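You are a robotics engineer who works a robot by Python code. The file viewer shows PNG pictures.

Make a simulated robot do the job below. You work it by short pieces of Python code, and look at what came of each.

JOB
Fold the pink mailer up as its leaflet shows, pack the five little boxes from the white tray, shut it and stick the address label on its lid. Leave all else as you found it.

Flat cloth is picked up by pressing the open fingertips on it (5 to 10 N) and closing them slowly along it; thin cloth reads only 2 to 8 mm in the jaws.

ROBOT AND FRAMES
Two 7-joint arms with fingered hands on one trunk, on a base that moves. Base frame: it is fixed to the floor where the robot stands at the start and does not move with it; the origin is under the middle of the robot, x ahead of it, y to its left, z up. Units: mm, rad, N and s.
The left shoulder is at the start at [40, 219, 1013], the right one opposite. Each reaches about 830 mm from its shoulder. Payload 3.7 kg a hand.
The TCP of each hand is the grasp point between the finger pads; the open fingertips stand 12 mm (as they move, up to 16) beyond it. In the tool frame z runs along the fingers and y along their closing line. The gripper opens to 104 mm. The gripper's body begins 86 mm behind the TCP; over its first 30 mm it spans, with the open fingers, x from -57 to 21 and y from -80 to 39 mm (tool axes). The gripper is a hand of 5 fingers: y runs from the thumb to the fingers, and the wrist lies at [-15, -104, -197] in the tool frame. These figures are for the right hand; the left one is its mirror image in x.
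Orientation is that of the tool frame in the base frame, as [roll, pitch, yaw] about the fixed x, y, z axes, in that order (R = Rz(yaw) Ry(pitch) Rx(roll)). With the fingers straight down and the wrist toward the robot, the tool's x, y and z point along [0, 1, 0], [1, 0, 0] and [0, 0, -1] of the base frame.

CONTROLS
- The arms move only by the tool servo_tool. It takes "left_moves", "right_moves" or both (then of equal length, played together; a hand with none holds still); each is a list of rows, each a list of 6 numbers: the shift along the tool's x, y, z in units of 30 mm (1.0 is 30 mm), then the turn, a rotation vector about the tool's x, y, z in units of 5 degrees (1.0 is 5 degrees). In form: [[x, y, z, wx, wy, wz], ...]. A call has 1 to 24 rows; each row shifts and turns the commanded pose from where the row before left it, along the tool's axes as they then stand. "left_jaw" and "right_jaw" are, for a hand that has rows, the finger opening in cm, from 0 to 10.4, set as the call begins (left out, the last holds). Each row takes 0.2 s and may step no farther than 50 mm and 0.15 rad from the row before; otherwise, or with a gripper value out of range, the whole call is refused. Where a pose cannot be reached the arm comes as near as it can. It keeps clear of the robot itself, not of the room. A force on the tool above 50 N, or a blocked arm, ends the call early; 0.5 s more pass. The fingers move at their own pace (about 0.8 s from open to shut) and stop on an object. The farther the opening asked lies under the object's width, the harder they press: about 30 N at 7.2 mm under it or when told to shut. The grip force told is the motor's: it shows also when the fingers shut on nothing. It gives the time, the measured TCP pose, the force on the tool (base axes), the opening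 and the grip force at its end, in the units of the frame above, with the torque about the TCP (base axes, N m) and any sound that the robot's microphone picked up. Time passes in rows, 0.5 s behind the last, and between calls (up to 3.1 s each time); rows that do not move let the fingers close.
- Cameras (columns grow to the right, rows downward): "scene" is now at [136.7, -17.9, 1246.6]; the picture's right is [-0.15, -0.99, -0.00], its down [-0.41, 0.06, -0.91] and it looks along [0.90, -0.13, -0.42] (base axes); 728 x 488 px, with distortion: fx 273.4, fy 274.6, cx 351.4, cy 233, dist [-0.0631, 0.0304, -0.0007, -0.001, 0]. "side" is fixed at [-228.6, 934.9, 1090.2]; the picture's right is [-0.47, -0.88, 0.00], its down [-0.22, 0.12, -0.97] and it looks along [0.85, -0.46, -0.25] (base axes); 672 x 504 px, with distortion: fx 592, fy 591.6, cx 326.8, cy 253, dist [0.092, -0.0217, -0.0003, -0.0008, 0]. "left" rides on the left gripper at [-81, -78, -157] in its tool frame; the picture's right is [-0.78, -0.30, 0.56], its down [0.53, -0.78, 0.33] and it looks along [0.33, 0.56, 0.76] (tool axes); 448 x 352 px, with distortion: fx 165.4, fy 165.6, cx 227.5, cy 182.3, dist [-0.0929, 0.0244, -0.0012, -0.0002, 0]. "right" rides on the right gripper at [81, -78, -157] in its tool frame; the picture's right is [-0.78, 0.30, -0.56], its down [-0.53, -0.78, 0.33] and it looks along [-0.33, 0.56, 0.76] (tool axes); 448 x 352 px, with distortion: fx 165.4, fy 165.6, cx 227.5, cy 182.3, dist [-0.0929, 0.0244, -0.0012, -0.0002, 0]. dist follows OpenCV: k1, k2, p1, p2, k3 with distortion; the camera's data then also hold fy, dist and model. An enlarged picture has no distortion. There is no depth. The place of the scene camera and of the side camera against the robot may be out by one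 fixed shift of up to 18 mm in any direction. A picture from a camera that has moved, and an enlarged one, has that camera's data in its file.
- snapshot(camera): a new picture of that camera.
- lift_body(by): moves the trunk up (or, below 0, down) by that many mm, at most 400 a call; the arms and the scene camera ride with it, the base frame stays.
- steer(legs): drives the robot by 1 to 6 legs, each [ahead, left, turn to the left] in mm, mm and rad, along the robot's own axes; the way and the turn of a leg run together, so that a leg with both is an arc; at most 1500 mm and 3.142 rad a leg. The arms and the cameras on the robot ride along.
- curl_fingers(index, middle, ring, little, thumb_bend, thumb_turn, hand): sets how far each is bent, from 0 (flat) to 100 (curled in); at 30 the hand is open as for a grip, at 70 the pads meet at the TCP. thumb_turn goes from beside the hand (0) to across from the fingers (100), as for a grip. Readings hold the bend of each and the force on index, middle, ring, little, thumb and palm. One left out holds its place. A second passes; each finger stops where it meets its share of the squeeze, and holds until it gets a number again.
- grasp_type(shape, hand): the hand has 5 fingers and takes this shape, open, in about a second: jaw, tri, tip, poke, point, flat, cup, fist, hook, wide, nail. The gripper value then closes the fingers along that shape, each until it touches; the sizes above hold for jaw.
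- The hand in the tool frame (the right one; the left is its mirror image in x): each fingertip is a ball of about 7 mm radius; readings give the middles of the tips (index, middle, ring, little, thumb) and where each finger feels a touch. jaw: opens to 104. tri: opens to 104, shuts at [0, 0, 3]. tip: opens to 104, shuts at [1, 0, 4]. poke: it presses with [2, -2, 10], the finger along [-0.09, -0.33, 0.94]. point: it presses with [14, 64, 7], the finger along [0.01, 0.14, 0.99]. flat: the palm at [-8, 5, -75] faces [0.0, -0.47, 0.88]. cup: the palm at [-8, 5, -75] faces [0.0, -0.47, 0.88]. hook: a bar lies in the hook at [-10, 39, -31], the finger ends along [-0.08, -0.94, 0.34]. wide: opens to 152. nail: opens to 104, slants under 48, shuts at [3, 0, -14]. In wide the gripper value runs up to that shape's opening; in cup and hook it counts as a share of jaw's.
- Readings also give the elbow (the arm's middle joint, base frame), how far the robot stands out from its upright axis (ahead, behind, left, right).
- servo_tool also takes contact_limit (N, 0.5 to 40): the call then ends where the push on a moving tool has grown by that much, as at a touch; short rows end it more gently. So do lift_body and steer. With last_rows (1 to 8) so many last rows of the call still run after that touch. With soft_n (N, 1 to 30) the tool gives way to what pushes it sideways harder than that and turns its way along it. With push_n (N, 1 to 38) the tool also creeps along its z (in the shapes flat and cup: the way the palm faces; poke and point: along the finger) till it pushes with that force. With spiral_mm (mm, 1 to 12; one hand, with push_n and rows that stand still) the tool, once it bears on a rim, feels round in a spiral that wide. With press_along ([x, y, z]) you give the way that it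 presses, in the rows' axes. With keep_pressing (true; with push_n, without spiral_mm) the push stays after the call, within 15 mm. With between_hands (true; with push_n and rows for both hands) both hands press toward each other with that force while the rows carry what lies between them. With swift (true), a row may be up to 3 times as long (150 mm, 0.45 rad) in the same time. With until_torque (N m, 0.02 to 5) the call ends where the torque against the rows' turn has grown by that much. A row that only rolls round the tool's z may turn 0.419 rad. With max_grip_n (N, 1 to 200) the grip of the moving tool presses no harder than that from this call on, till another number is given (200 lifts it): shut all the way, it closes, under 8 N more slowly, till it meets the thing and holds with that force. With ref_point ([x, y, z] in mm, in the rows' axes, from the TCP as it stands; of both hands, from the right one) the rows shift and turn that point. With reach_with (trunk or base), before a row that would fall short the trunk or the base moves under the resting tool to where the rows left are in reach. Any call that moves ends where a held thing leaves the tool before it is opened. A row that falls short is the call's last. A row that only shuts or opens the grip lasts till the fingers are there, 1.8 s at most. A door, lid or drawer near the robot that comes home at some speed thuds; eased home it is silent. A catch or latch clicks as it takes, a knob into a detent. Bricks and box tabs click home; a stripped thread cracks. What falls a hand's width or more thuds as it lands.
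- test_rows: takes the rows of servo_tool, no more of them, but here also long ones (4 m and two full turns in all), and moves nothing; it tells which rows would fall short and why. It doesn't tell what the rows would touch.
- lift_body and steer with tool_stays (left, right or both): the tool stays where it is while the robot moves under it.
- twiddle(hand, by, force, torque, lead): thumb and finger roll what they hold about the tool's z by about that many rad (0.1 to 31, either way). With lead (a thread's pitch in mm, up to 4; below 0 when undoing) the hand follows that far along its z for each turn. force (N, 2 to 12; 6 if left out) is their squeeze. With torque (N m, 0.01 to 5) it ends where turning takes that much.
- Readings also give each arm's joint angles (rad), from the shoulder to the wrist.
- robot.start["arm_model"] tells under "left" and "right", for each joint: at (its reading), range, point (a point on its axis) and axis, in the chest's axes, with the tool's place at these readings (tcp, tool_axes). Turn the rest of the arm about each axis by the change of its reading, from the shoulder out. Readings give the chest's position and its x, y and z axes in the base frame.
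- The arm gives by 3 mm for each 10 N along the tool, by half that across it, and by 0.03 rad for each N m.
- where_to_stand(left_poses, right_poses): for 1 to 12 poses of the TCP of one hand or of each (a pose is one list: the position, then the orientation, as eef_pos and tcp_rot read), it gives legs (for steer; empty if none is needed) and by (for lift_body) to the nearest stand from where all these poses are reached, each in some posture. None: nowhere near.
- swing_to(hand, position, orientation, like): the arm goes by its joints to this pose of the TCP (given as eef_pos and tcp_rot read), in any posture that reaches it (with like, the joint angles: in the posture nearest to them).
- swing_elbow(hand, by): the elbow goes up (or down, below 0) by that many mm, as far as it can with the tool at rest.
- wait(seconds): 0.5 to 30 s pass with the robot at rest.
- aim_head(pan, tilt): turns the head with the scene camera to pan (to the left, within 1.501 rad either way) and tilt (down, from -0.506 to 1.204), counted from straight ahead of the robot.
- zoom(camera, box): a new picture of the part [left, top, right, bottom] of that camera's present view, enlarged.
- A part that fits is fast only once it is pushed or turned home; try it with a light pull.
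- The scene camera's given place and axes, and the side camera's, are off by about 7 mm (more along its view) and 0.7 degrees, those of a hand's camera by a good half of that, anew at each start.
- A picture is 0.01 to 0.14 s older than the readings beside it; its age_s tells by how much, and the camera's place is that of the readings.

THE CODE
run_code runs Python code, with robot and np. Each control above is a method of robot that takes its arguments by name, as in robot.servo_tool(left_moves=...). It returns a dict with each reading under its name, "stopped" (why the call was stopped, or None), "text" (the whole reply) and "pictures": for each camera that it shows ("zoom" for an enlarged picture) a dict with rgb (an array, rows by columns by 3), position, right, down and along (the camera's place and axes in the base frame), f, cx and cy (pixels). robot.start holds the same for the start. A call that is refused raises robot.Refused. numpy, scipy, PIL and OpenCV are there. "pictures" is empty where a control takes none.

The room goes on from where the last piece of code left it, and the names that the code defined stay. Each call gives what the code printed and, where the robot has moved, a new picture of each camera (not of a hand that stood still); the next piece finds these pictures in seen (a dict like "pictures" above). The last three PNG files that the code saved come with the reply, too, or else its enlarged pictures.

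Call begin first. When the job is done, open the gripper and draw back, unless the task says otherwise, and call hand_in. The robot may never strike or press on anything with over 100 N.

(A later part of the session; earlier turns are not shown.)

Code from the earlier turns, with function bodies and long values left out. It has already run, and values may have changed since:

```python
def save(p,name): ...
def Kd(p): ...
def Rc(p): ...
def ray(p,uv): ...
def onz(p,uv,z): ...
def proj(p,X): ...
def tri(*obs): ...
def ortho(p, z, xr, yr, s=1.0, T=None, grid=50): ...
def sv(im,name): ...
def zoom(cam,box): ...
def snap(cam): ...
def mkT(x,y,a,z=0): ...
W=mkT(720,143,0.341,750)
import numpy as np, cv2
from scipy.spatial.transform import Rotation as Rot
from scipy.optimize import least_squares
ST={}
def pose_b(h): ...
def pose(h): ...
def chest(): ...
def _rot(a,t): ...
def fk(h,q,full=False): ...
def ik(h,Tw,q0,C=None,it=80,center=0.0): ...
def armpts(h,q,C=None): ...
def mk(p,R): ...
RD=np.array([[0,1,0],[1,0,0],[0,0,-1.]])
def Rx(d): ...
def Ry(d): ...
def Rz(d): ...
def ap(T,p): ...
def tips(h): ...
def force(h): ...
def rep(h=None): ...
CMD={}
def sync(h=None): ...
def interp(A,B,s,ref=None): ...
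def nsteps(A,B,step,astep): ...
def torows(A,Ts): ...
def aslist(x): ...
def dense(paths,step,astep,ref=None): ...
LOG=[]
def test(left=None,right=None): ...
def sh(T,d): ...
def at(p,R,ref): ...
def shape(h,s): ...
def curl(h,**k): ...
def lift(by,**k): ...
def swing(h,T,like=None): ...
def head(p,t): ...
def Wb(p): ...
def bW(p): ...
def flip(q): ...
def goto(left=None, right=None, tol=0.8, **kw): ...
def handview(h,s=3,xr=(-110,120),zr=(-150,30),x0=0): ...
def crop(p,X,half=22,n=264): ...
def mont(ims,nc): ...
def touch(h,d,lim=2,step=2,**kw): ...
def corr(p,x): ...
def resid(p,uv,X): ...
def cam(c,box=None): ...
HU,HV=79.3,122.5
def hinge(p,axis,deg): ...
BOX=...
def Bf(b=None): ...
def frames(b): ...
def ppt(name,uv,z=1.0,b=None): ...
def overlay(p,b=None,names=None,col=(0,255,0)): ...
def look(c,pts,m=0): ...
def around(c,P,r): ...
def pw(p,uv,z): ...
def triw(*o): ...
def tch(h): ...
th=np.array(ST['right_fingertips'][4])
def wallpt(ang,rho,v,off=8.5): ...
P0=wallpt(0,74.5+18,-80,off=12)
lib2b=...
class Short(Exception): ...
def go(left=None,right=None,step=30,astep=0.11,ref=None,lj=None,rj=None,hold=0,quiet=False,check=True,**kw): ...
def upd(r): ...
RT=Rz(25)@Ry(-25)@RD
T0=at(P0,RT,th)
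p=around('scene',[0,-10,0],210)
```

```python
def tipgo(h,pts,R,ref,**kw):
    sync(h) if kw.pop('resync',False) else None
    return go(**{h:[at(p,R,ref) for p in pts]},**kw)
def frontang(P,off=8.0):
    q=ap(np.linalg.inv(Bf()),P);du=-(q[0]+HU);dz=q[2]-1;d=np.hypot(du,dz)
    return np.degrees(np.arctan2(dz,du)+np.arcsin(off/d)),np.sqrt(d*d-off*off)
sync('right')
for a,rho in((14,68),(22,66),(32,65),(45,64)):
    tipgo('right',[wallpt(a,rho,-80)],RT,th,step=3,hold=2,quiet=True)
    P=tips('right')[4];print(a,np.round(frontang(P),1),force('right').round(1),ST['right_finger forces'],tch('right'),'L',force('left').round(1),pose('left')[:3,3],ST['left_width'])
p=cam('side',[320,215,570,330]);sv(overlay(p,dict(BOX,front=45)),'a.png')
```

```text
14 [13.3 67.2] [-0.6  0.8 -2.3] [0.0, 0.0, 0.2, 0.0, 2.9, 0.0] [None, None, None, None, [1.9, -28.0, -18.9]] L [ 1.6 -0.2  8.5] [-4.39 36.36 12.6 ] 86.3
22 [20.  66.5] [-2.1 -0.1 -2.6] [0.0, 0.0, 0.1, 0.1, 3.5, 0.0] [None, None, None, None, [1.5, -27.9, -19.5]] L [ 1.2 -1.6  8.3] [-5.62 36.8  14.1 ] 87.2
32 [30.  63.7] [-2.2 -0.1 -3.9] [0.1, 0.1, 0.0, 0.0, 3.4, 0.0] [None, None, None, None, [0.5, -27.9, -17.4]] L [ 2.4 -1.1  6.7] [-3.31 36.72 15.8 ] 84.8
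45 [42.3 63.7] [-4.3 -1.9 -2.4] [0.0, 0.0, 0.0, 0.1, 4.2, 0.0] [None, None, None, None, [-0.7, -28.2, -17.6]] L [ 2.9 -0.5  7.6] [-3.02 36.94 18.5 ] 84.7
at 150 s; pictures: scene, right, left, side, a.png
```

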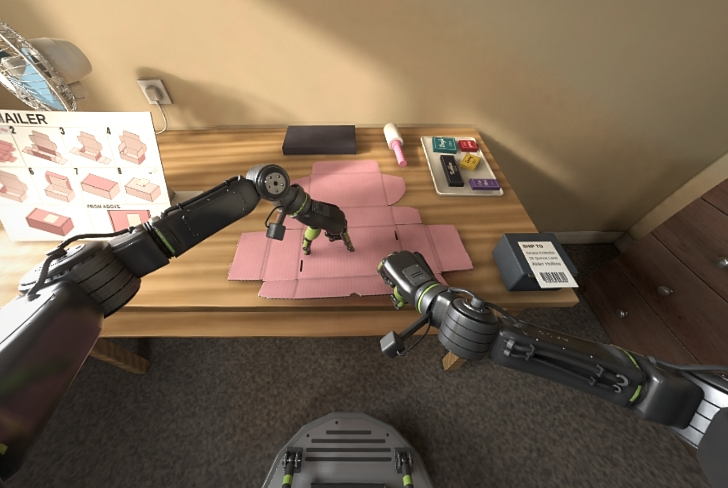

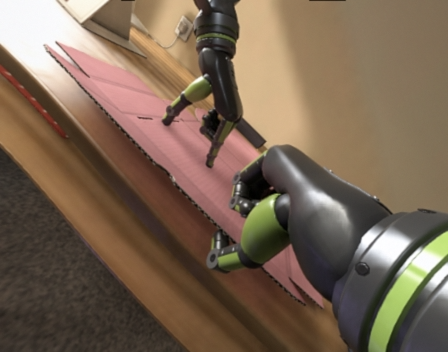

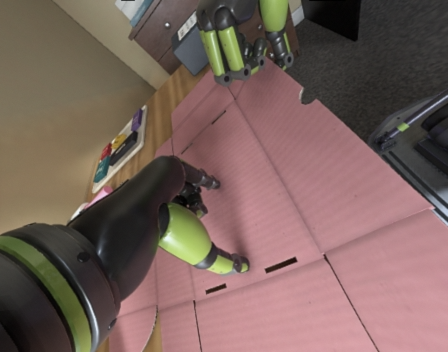

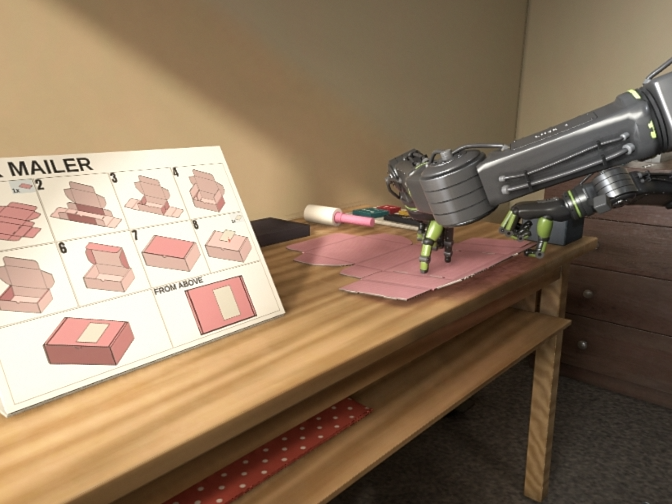

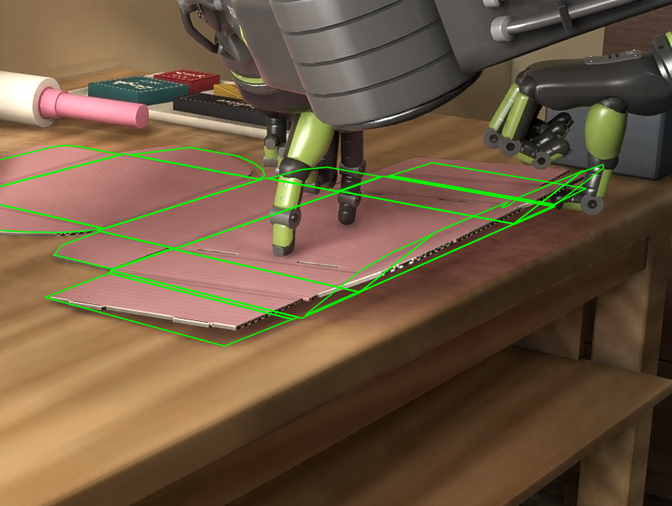

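```python
for a,rho in((36,65),(28,66),(20,67),(12,69),(4,72)):
    tipgo('right',[wallpt(a,rho,-80)],RT,th,step=3,hold=2,quiet=True)
    P=tips('right')[4];print(a,np.round(frontang(P),1),force('right').round(1),ST['right_finger forces'],tch('right'),'L',force('left').round(1),pose('left')[:3,3],ST['left_width'])
    if ST['right_finger forces'][4]<0.25: break
p=cam('side',[320,215,570,330]);sv(overlay(p,dict(BOX,front=a)),'a.png')
p=around('scene',[0,-10,0],210);sv(overlay(p,dict(BOX,front=a)),'b.png')
```

```text
36 [34.3 63.5] [ 0.1  0.5 -3.5] [0.0, 0.0, 0.0, 0.0, 3.0, 0.1] [None, None, None, None, [-0.4, -27.1, -18.5]] L [ 1.4 -0.6  7.4] [-5.01 37.32 16.  ] 85.9
28 [25.2 65.7] [ 0.2  0.5 -3.4] [0.0, 0.0, 0.0, 0.1, 2.5, 0.0] [None, None, None, None, [-0.3, -26.7, -19.3]] L [-0.5 -1.2  6.2] [-5.3  37.11 14.1 ] 86.2
20 [17.7 67.2] [ 0.9  1.2 -0.5] [0.0, 0.0, 0.0, 0.0, 1.3, 0.1] [None, None, None, None, [-0.3, -27.0, -20.3]] L [-0.5 -1.   6.5] [-4.92 36.66 12.6 ] 84.9
12 [10.7 67.9] [-0.1  0.   0. ] [0.1, 0.0, 0.1, 0.0, 0.0, 0.0] None L [-0.4 -1.   6.8] [-5.12 36.41 12.7 ] 84.9
at 160 s; pictures: scene, right, left, side, a.png, b.png
```

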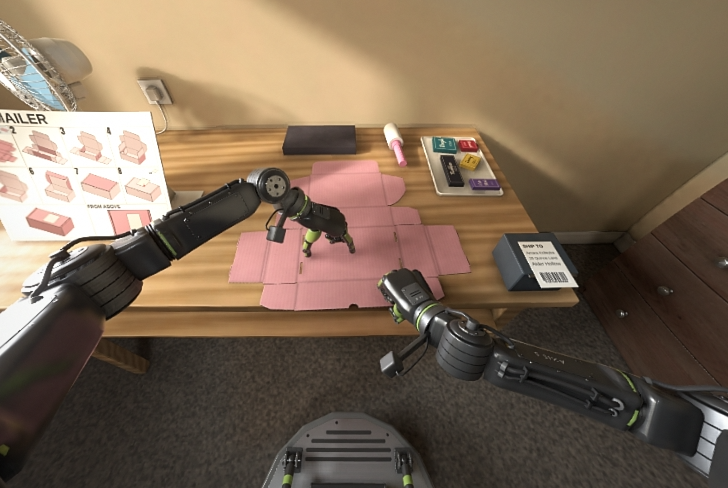

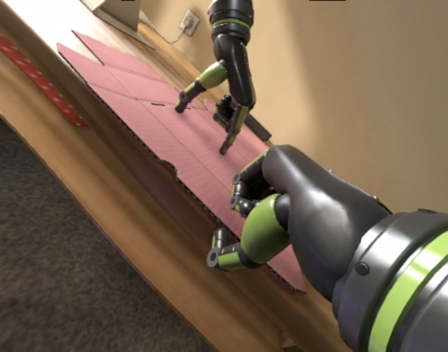

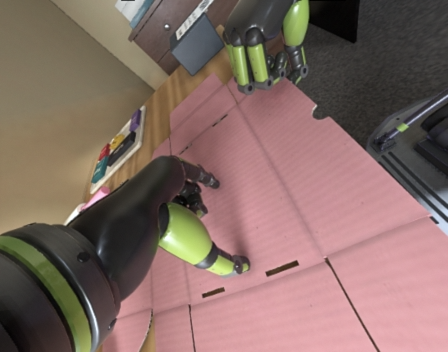

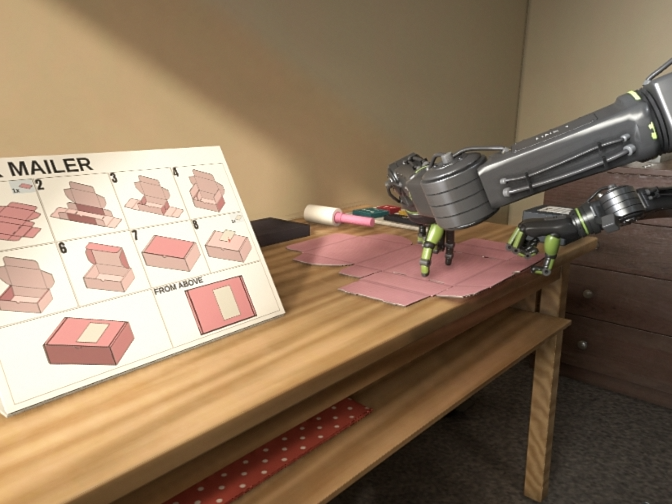

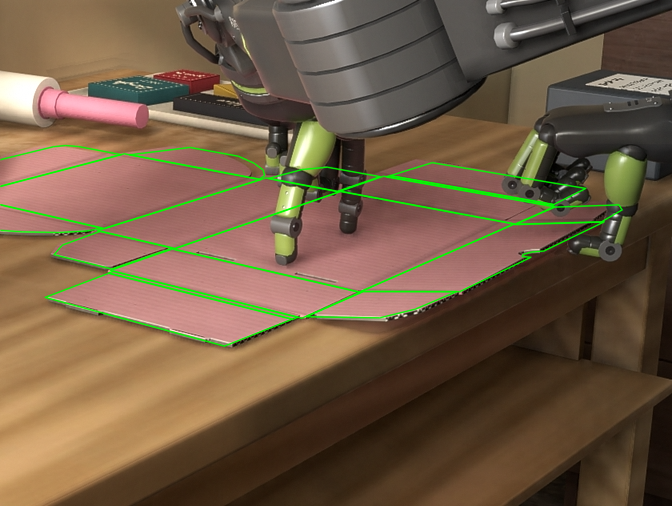

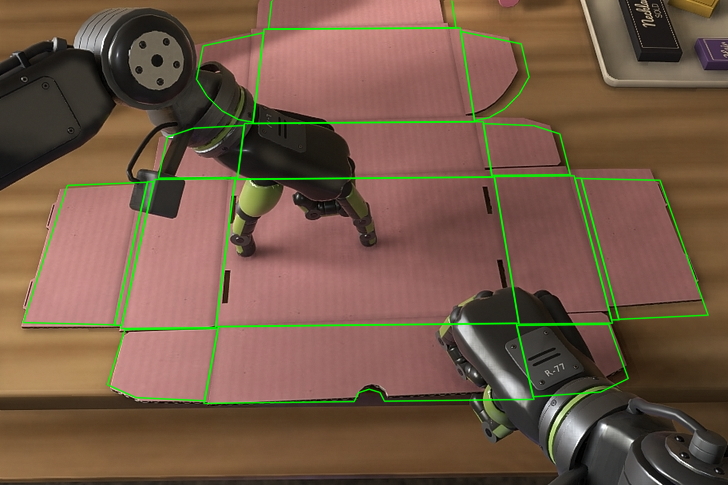

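```python
lib4=r'''
SLOTS=np.array([(42,116.6),(-42,116.6),(42,-116.6),(-42,-116.6)])
def fitslots(p=None,show=None,rad=22):
    p=p or around('scene',[BOX['u'],BOX['v'],0],130)
    s=3;T=W@Bf();im=ortho(p,1.5,(-100,100),(-160,160),s,T=T,grid=0)
    g=cv2.GaussianBlur(im[...,0].astype(np.float32),(0,0),1);bg=cv2.medianBlur(im[...,0],41).astype(np.float32)
    m=(g<0.62*bg).astype(np.uint8);n,lab,st,cen=cv2.connectedComponentsWithStats(m);A=[];Bq=[]
    for i in range(1,n):
        ys,xs=np.nonzero(lab==i)
        if not(60*9*0.5<len(xs)<200*9): continue
        P=np.c_[100-ys/s,160-xs/s];c=P.mean(0);w,v=np.linalg.eigh(np.cov((P-c).T));L=np.sqrt(12*w)
        if 27<L[1]<37 and L[0]<6.5:
            d=np.linalg.norm(SLOTS-c,axis=1);k=d.argmin()
            if d[k]<rad: A.append(SLOTS[k]);Bq.append(ap(Bf(),[c[0],c[1],0])[:2])
    if show: sv(im,show)
    if len(A)<2: print('slots found',len(A));return None
    A=np.array(A);Bq=np.array(Bq)
    f=lambda x:(A@Rz(x[2])[:2,:2].T+x[:2]-Bq).ravel()
    r=least_squares(f,[BOX['u'],BOX['v'],BOX['yaw']]);BOX.update(u=r.x[0],v=r.x[1],yaw=r.x[2])
    print('slots',len(A),r.x.round(1),'res',np.abs(r.fun).max().round(1));return r.x
def fit(obs,params,prior=None):
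    def f(x):
        b=dict(BOX,**dict(zip(params,x)));F=frames(b)
        return np.concatenate([resid(p,np.array(uv,float),ap(W@F[n],[xy[0],xy[1],xy[2] if len(xy)>2 else 1.0])) for p,n,xy,uv in obs])
    r=least_squares(f,[BOX[k] for k in params]);BOX.update(**{k:float(v) for k,v in zip(params,r.x)})
    print({k:round(BOX[k],1) for k in params},'res',r.fun.round(1))
def inB(p): return ap(Bf(),p)
def toB(p): return ap(np.linalg.inv(Bf()),p)
def RB(R): return Rz(BOX['yaw'])@R
def press(h,F,dirn=(0,0,-1),maxd=14):
    # position hold that gives about F newtons
    d=np.array(dirn,float);tot=0
    for i in range(7):
        f=-force(h)@d
        if i and f>F-1.2: break
        s=float(np.clip((F-f)/3.5,0.5,3.0))
        if tot+s>maxd: break
        tot+=s;go(**{h:sh(CMD[h],d*s)},step=1,hold=3,quiet=True,check=False)
    print('press',h,round(tot,1),'mm',force(h).round(1),ST[h+'_finger forces'],ST[h+'_width'])
'''
exec(lib4)
sync();go(left=sh(CMD['left'],[0,0,25]),lj=104,quiet=True)
fitslots()
BOX['front']=10
RL=RB(Ry(10)@Rz(-90)@RD)
goto(left=mk(inB([-35,45,22]),RL));print(toB(tips('left')[[0,4]]))
touch('left',[0,0,-16],lim=2,step=1);sync('left');press('left',15);print(toB(tips('left')[[0,4]]),tch('left'))
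fitslots()
p=around('scene',[0,-10,0],210);sv(overlay(p),'b.png')
```

```text
slots 3 [ 1.6 -8.6  3.3] res 1.6
[[-35.34 -12.99  19.56]
 [-35.83 104.71  20.15]]
press left 6.3 mm [-2.1 -0.1 15. ] [6.9, 0.0, 0.1, 0.0, 7.4, 0.0] 87.5
[[-34.76  -6.33   8.98]
 [-33.87 103.19  10.67]] [[2.6, 54.6, 9.3], None, None, None, [5.3, -63.6, 7.0]]
slots 4 [ 1.5 -8.7  3.3] res 1.3
at 180 s; pictures: scene, left, side, b.png
```

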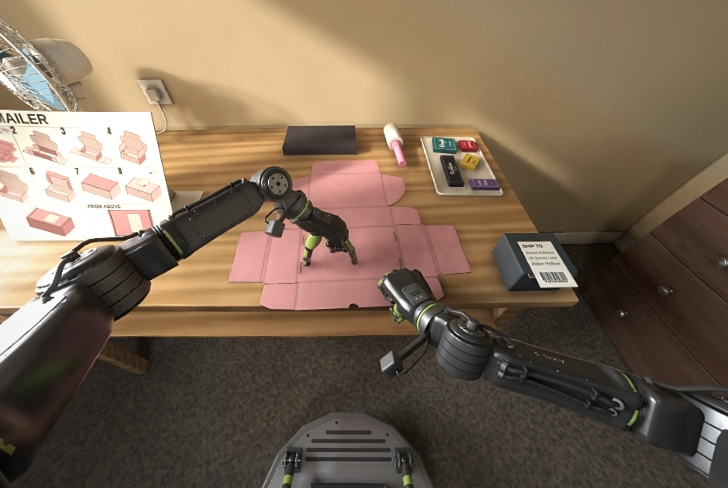

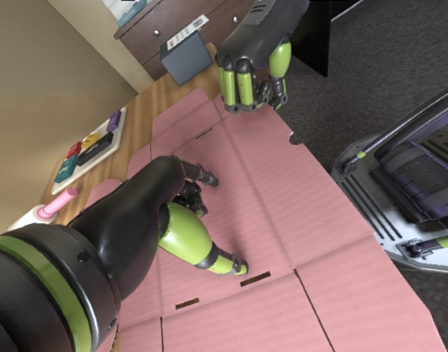

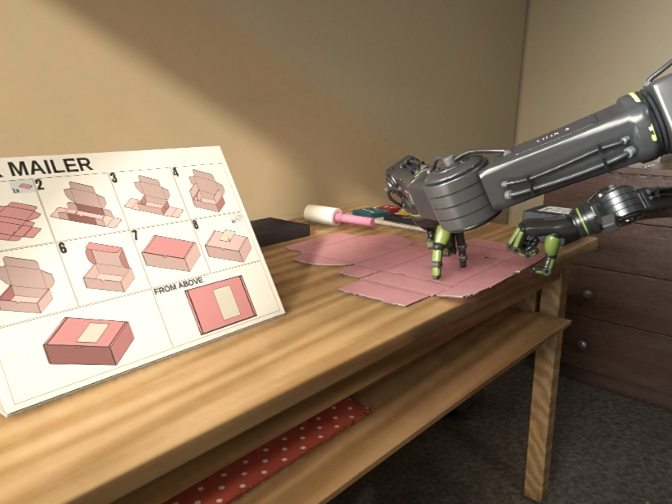

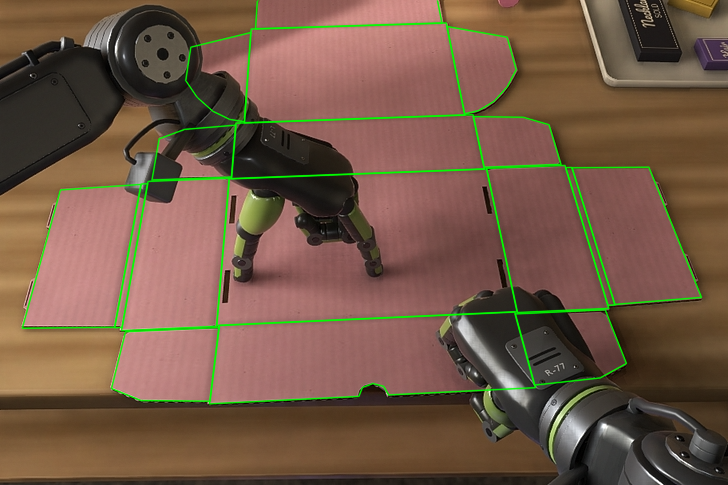

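```python
RT=RB(Rz(12)@Ry(-28)@RD)
sync('right')
tipgo('right',[wallpt(9,69,-62)],RT,th,step=5,quiet=True);sync('right')
for a,rho in((20,66),(35,65),(50,65),(65,65),(80,65),(92,65)):
    a0=frontang(tips('right')[4])[0]
    tipgo('right',[wallpt(x,rho,-62) for x in np.linspace(a0,a,4)[1:]],RT,th,step=3,hold=2,quiet=True)
    P=tips('right')[4];print(a,np.round(frontang(P),1),force('right').round(1),ST['right_finger forces'],tch('right'),'L',force('left').round(1),pose('left')[:3,3],ST['left_width'])
fitslots()
p=cam('side',[320,195,570,330]);sv(overlay(p,dict(BOX,front=a)),'a.png')
p=around('scene',[0,-10,0],210);sv(overlay(p,dict(BOX,front=a)),'b.png')
```

```text
20 [15.7 62.4] [-0.6 -0.6 -1.6] [0.0, 0.1, 0.0, 0.0, 2.6, 0.0] [None, None, None, None, [0.3, -26.8, -19.2]] L [-0.3 -1.1 13.7] [-34.36  34.16  12.7 ] 86.2
35 [32.3 60.2] [-2.6 -0.2 -4.3] [0.0, 0.1, 0.1, 0.1, 4.9, 0.1] [None, None, None, None, [-0.4, -26.9, -16.9]] L [-0.6  0.7 13.8] [-34.16  34.41  12.8 ] 87.3
50 [47.5 60.1] [-2.3 -1.3 -5.2] [0.1, 0.0, 0.0, 0.0, 4.9, 0.1] [None, None, None, None, [-0.3, -26.7, -15.9]] L [-0.7  1.2 14.8] [-33.08  34.76  11.8 ] 86.0
65 [64.8 60.8] [-3.  -1.4 -4. ] [0.0, 0.0, 0.0, 0.1, 4.5, 0.0] [None, None, None, None, [-0.4, -27.5, -14.4]] L [ 1.   0.6 13.1] [-32.73  34.54  12.  ] 87.5
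80 [79.  61.6] [-4.3 -0.5 -1.7] [0.0, 0.0, 0.0, 0.0, 4.6, 0.1] [None, None, None, None, [-0.6, -28.5, -6.8]] L [ 1.3 -0.8 14.6] [-32.61  34.6   12.  ] 87.4
92 [91.4 60.8] [-3.8 -0.5  0.1] [0.0, 0.1, 0.0, 0.0, 4.2, 0.0] [None, None, None, None, [-1.9, -28.2, -4.7]] L [ 1.3  0.5 13.5] [-32.53  33.61  11.6 ] 86.4
slots found 1
at 201 s; pictures: scene, right, side, a.png, b.png
```

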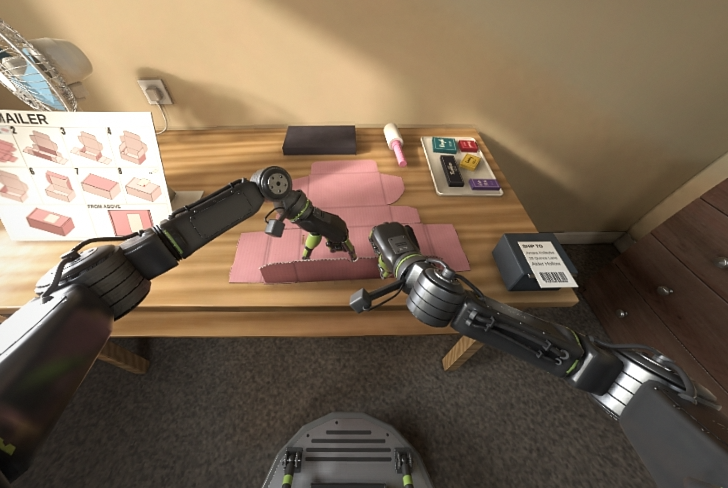

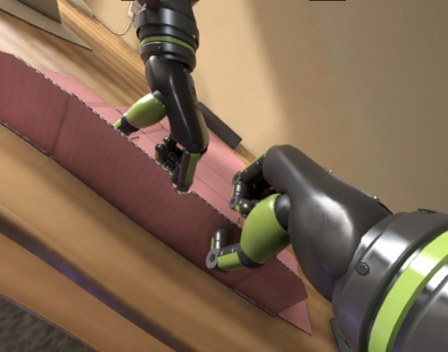

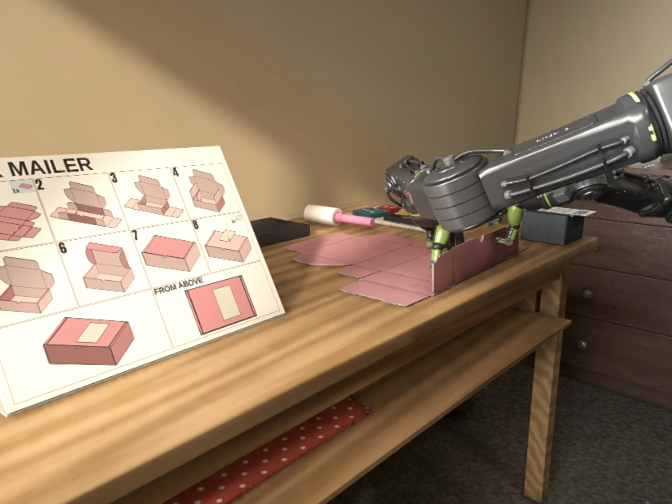

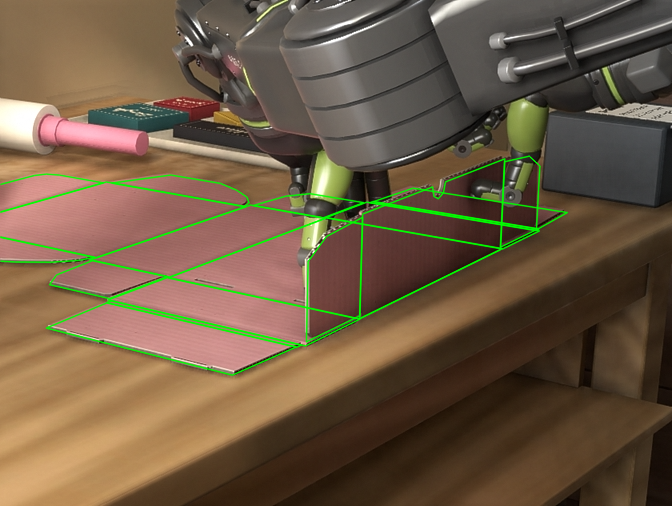

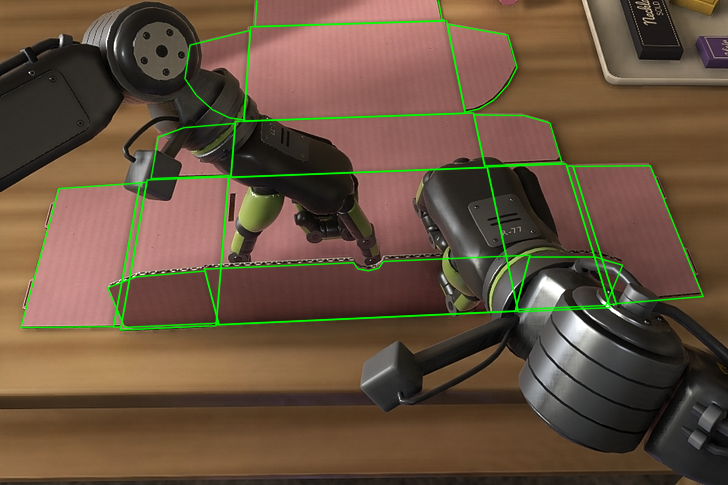

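```python
for a in(86,80,74,68,60,50):
    tipgo('right',[wallpt(a,64,-62)],RT,th,step=3,hold=2,quiet=True)
    P=tips('right')[4];print(a,np.round(frontang(P),1),force('right').round(1),ST['right_finger forces'],tch('right'))
    if ST['right_finger forces'][4]<0.25: break
tipgo('right',[wallpt(a-12,64,-62)],RT,th,step=3,hold=2,quiet=True)
pS=around('side',inB([-79,150,30]),70);sv(overlay(pS,dict(BOX,front=a)),'a.png');save(pS,'c.png')
p=around('scene',[0,-10,0],210);sv(overlay(p,dict(BOX,front=a)),'b.png')
```

```text
86 [87.3 59.7] [-2.4 -0.4  0.9] [0.1, 0.1, 0.1, 0.0, 2.0, 0.0] [None, None, None, None, [-2.6, -25.7, -5.8]]
80 [82.1 59.8] [-2.3 -0.4  0.5] [0.1, 0.1, 0.1, 0.0, 1.5, 0.0] [None, None, None, None, [-1.5, -25.9, -5.2]]
74 [75.7 60. ] [-0.8  1.   0.1] [0.0, 0.0, 0.0, 0.1, 0.9, 0.1] [None, None, None, None, [-1.1, -25.0, -9.4]]
68 [69.9 59.1] [-0.3 -0.4 -0.4] [0.0, 0.0, 0.0, 0.0, 0.0, 0.0] None
at 214 s; pictures: scene, right, side, a.png, c.png, b.png
```

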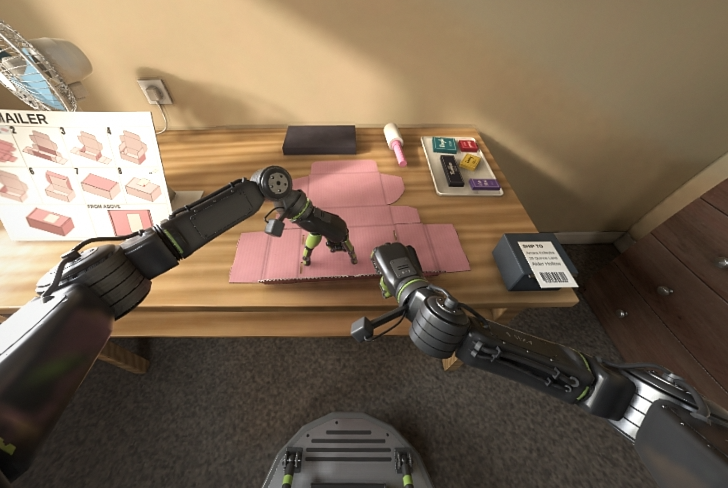

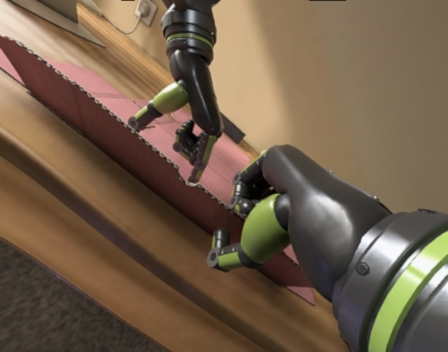

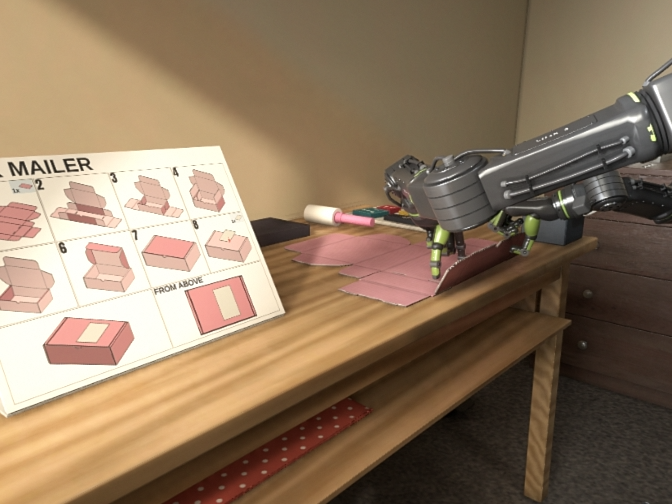

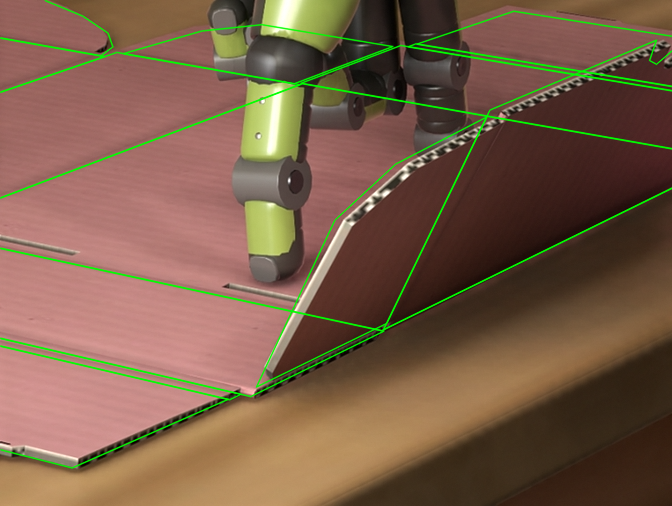

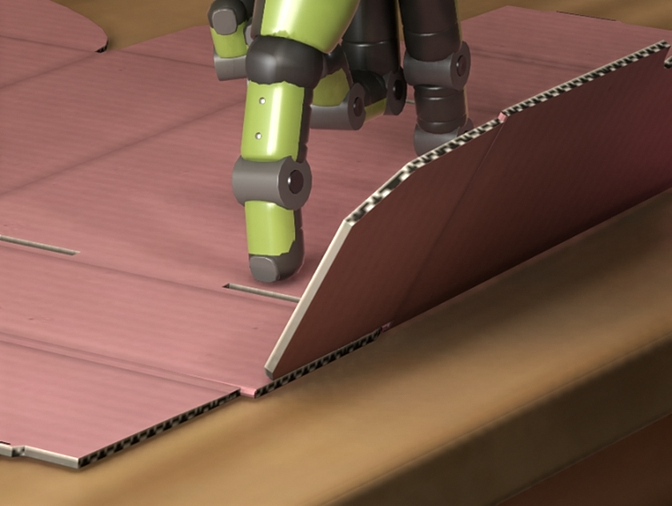

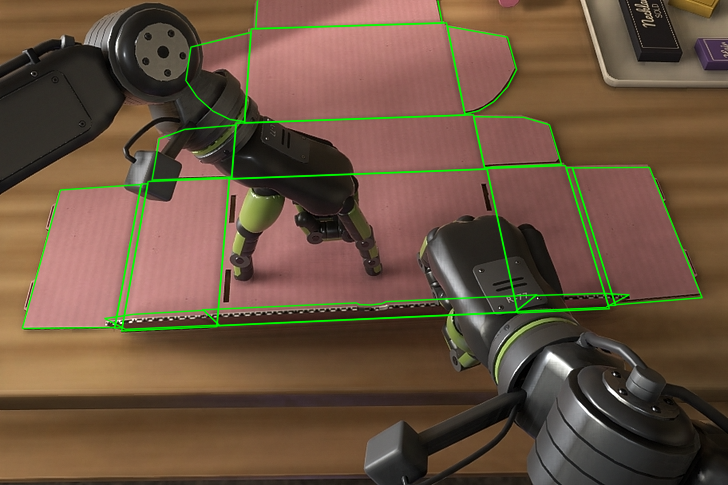

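```python
pS2=around('side',inB([-79,150,30]),70)
sync('left');go(left=sh(CMD['left'],[0,0,12]),lj=104,quiet=True)
RL=RB(Ry(12)@Rz(-90)@RD)
goto(left=mk(inB([-15,45,20]),RL))
touch('left',[0,0,-16],lim=2,step=1);sync('left');press('left',15)
fitslots()
sync('right')
for a,rho in((90,66),(105,65),(117,64)):
    a0=frontang(tips('right')[4])[0]
    tipgo('right',[wallpt(x,rho,-62) for x in np.linspace(a0,a,4)[1:]],RT,th,step=3,hold=2,quiet=True)
    P=tips('right')[4];print(a,np.round(frontang(P),1),force('right').round(1),ST['right_finger forces'],tch('right'),'L',force('left').round(1),ST['left_finger forces'],ST['left_width'])
pA=around('side',inB([-79,150,30]),70);sv(overlay(pA,dict(BOX,front=118)),'a.png')
tipgo('right',[wallpt(x,66,-62) for x in (110,100,90,80,70)],RT,th,step=4,hold=2,quiet=True)
pB=around('side',inB([-79,150,30]),70);sv(overlay(pB,dict(BOX,front=88)),'b.png')
sv(overlay(pS2,dict(BOX,front=65)),'c.png')
```

```text
press left 8.5 mm [-0.7  1.7 14.6] [3.4, 0.0, 0.0, 0.0, 10.2, 0.0] 95.2
slots 4 [ -0.9 -10.    2.3] res 8.2
90 [89.7 64.9] [-1.6 -0.4 -0.4] [0.0, 0.2, 0.0, 0.0, 1.4, 0.0] [None, None, None, None, [-2.4, -25.8, -6.2]] L [-1.   1.9 14.4] [3.2, 0.0, 0.0, 0.0, 10.5, 0.1] 95.2
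105 [104.5  65.8] [-3.7  0.3  0.8] [0.0, 0.1, 0.1, 0.1, 3.1, 0.0] [None, None, None, None, [-1.5, -27.2, -6.5]] L [ 0.9  1.7 12.5] [3.3, 0.1, 0.0, 0.0, 9.9, 0.0] 95.1
117 [115.1  64.5] [-3.7 -0.1  0.8] [0.0, 0.0, 0.0, 0.1, 3.1, 0.0] [None, None, None, None, [-1.3, -26.1, -5.9]] L [-0.6  2.5 13.5] [3.1, 0.0, 0.0, 0.0, 9.9, 0.1] 95.2
at 246 s; pictures: scene, right, left, side, a.png, b.png, c.png
```

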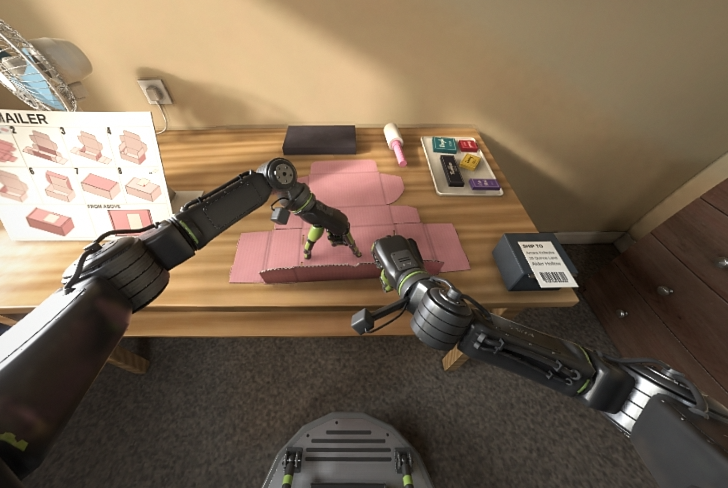

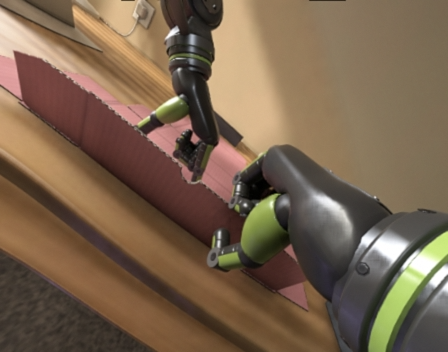

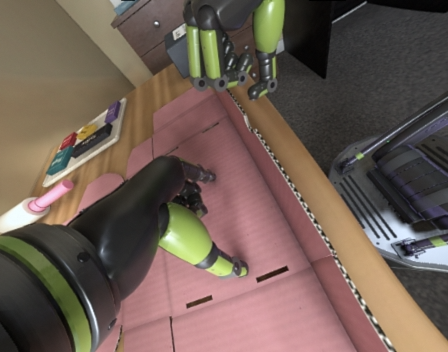

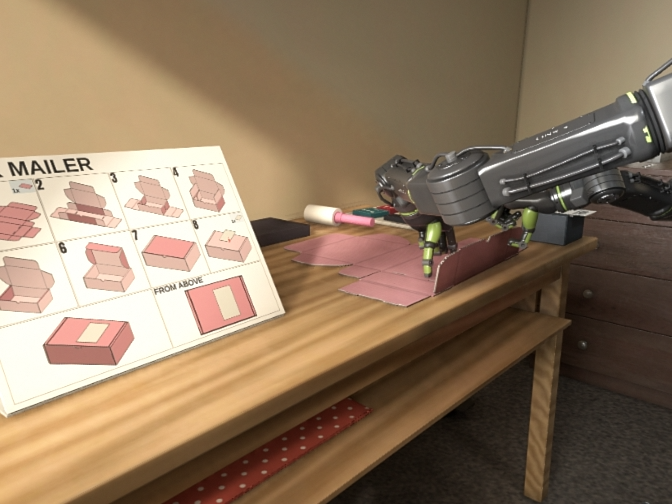

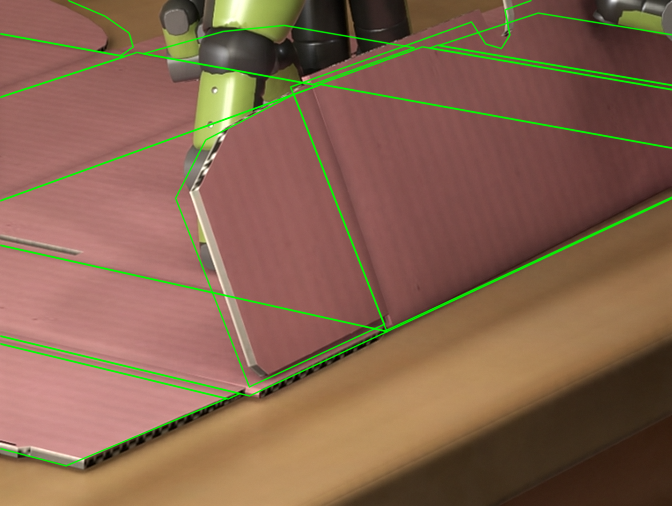

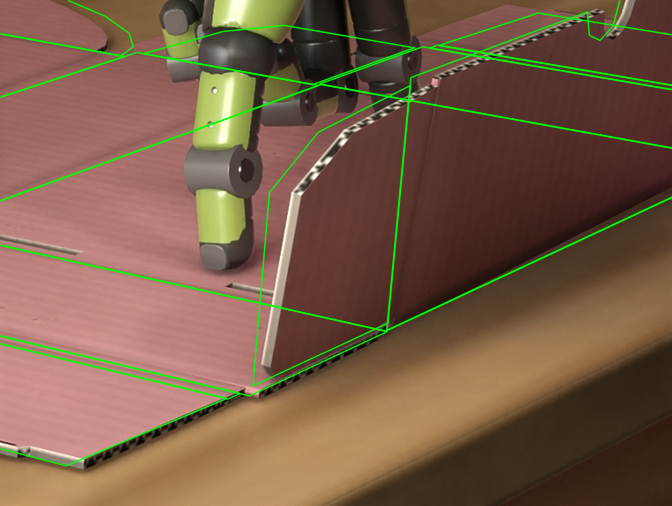

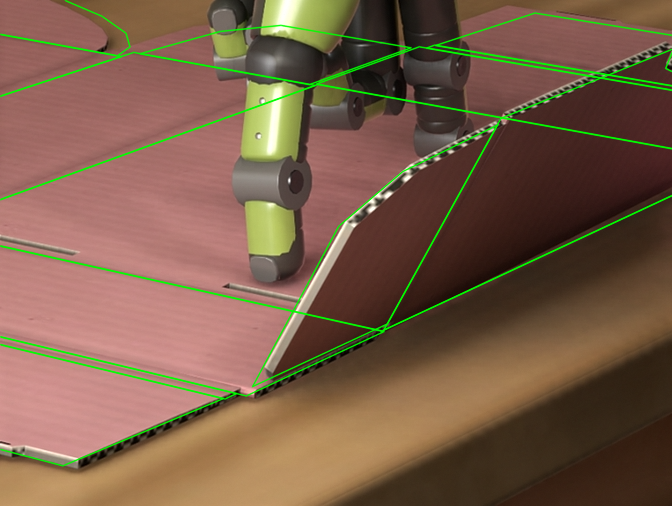

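```python
BOX.update(u=1.5,v=-8.7,yaw=3.3,front=82)
fit([(pB,'eFL',(-136,195),(297,194)),(pB,'front',(-153.8,120.5),(436,81))],['front'])
rest=BOX['front']
fit([(pA,'eFL',(-136,195),(195,190)),(pA,'front',(-153.8,120.5),(305,77))],['front'])
BOX['front']=rest
sync('right')
for a,rho in((100,66),(123,65)):
    a0=frontang(tips('right')[4])[0]
    tipgo('right',[wallpt(x,rho,-62) for x in np.linspace(a0,a,4)[1:]],RT,th,step=3,hold=2,quiet=True)
    P=tips('right')[4];print(a,np.round(frontang(P),1),force('right').round(1),ST['right_finger forces'],tch('right'),'L',force('left').round(1),ST['left_finger forces'],ST['left_width'])
pA=around('side',inB([-79,150,30]),70);sv(overlay(pA,dict(BOX,front=122)),'a.png')
tipgo('right',[wallpt(x,66,-62) for x in (110,100,90,80,70)],RT,th,step=4,hold=2,quiet=True)
pB=around('side',inB([-79,150,30]),70);sv(overlay(pB,dict(BOX,front=88)),'b.png')
```

```text
{'front': 82.1} res [-0.9  1.3  0.1  0.8]
{'front': 113.2} res [-0.5  1.   0.8  0.9]
100 [97.7 64.6] [-1.6  0.5  0.4] [0.0, 0.0, 0.1, 0.0, 1.7, 0.0] [None, None, None, None, [-2.5, -25.5, -6.7]] L [ 0.6  0.7 13.6] [3.0, 0.0, 0.0, 0.0, 10.4, 0.0] 95.1
123 [120.   62.4] [-3.2  0.1  0.1] [0.0, 0.1, 0.0, 0.0, 3.5, 0.0] [None, None, None, None, [-1.8, -27.2, -6.2]] L [-0.   0.8 12.8] [2.9, 0.0, 0.1, 0.0, 10.0, 0.0] 95.2
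at 260 s; pictures: scene, right, side, a.png, b.png
```

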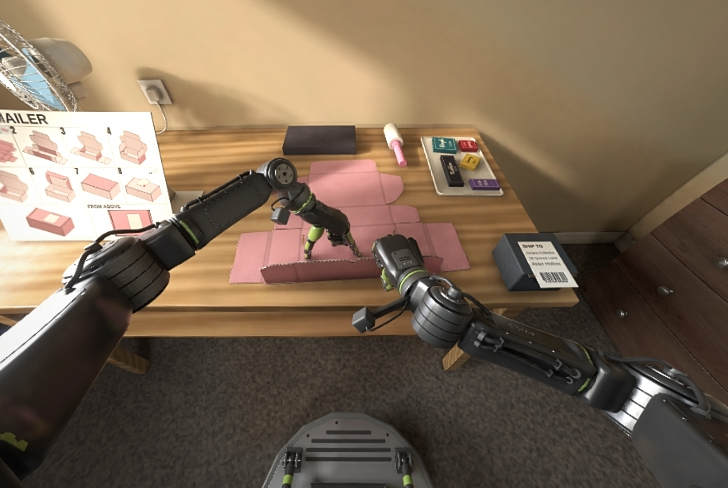

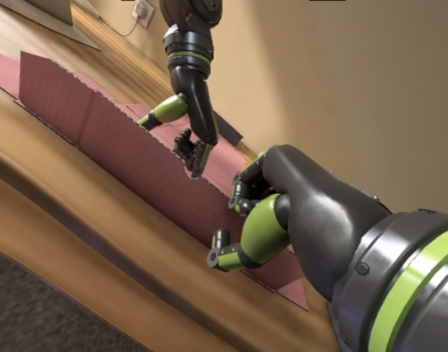

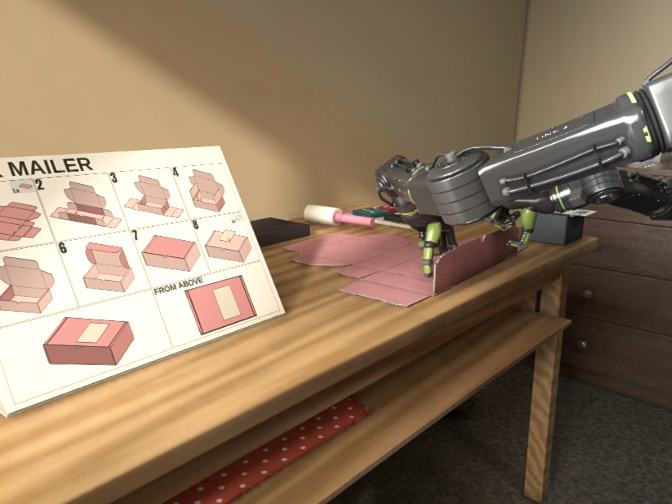

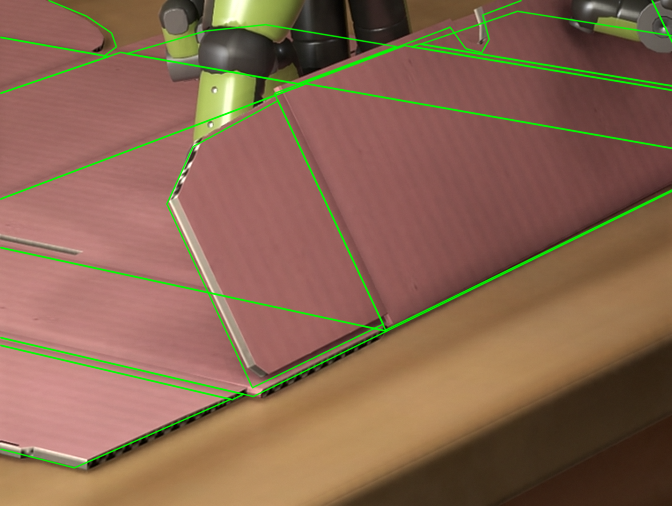

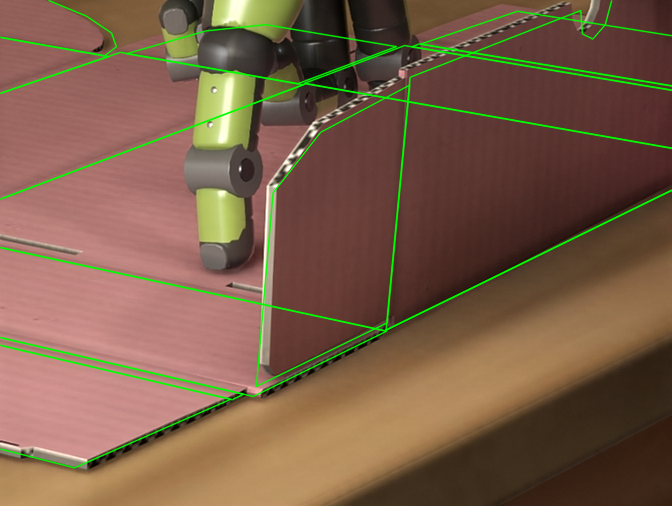

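```python
BOX['front']=89.5
sync()
go(right=sh(CMD['right'],[-15,0,0]),quiet=True)
go(left=sh(CMD['left'],[0,0,100]),lj=104,quiet=True)
go(right=[sh(CMD['right'],[10,-20,60]),mk([-40,-230,150],Rz(53)@RD)],quiet=True)
go(left=mk([-30,230,160],Rz(-70)@RD),quiet=True)
r=upd(robot.steer(legs=[[130,0,0]]));sync();rep();print(r['robot x, y, heading'],bW(r['chest position']))
head(0,1.0)
p=around('scene',[60,-10,0],260);sv(overlay(p),'a.png')
```

```text
t 271.3 stopped: None
  left pos [ 99.9 235.8 150.1] F [ 0.2 -0.3  0.2] w 99.8 ff [0.0, 0.0, 0.0, 0.0, 0.0, 0.0] q [ 1.17  0.99 -1.    1.62  1.78 -1.29 -0.69]
  right pos [  89.4 -227.4  148.3] F [ 0.4 -0.9  1. ] w 24.6 ff [0.1, 0.0, 0.1, 0.0, 0.0, 0.1] q [ 1.11  1.05 -0.97  1.84  1.54 -1.18 -0.24]
[351.2, 8.6, 0.344] [-392.68   -2.31  348.3 ]
at 272 s; pictures: scene, right, left, side, a.png
```

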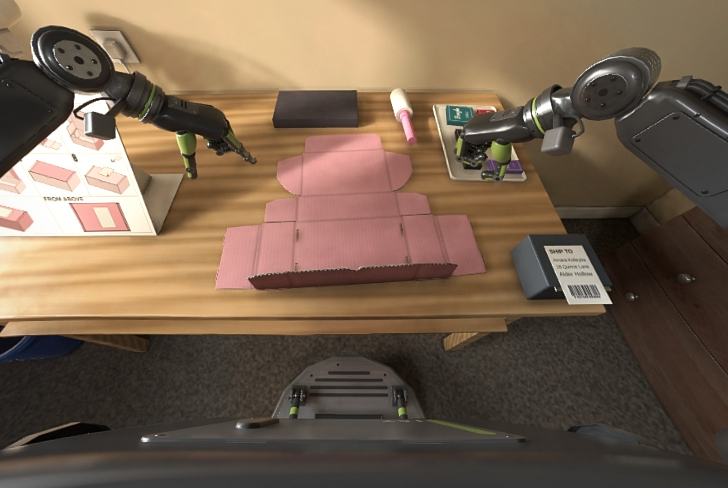

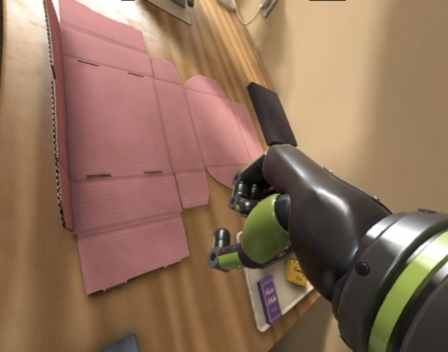

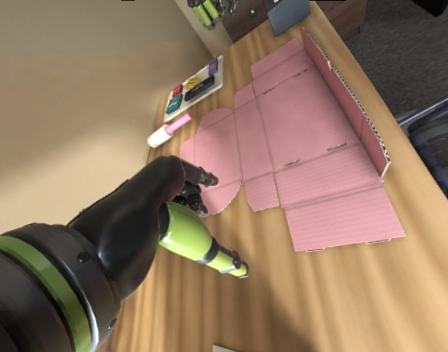

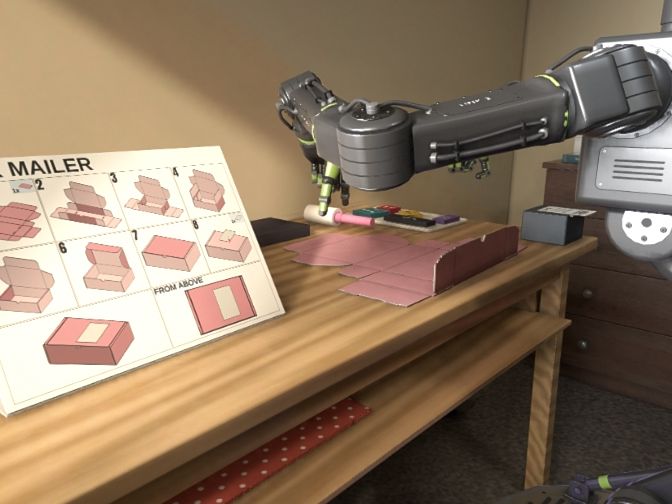

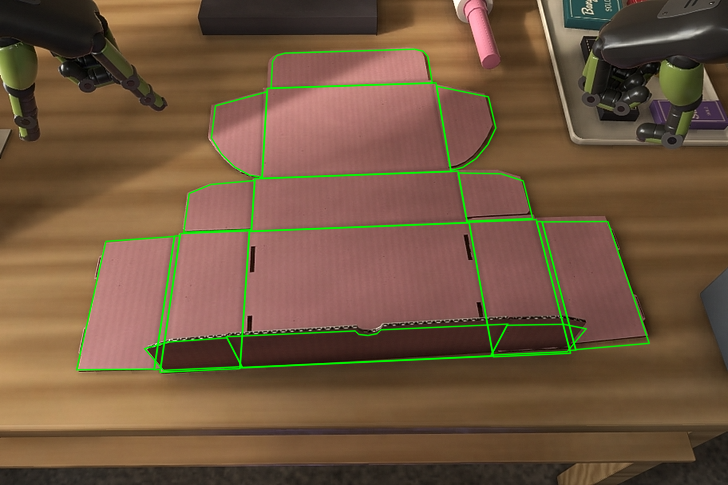

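```python
fit([(p,'iR',(73.5,-278.5,2),(607,216)),(p,'iR',(-73.5,-278.5,2),(646,338)),(p,'iL',(73.5,278.5,2),(105,241)),(p,'iL',(-73.5,278.5,2),(77,371))],['u','v','yaw'])
def holdL(u,v,F=15,lean=0,yaw=-90,z0=100):
    R=RB(Ry(lean)@Rz(yaw)@RD)
    P=pose('left')
    goto(left=[mk(inB([u,v,max(z0,20)]),R),mk(inB([u,v,20]),R)],lj=104,tol=2)
    touch('left',[0,0,-16],lim=2,step=1);sync('left');press('left',F)
holdL(25,40)
sv(ortho(around('scene',inB([200,-150,0]),80),2,(120,320),(-230,-60),4,T=W@Bf(),grid=20),'a.png')
```

```text
{'u': 3.8, 'v': -8.7, 'yaw': 4.0} res [-1.7  1.   2.4 -0.6 -0.5  0.5 -0.2 -1.2]
press left 9.7 mm [-1.6  2.3 14.4] [8.4, 0.0, 0.0, 0.1, 5.4, 0.0] 101.8
at 286 s; pictures: scene, left, side, a.png
```

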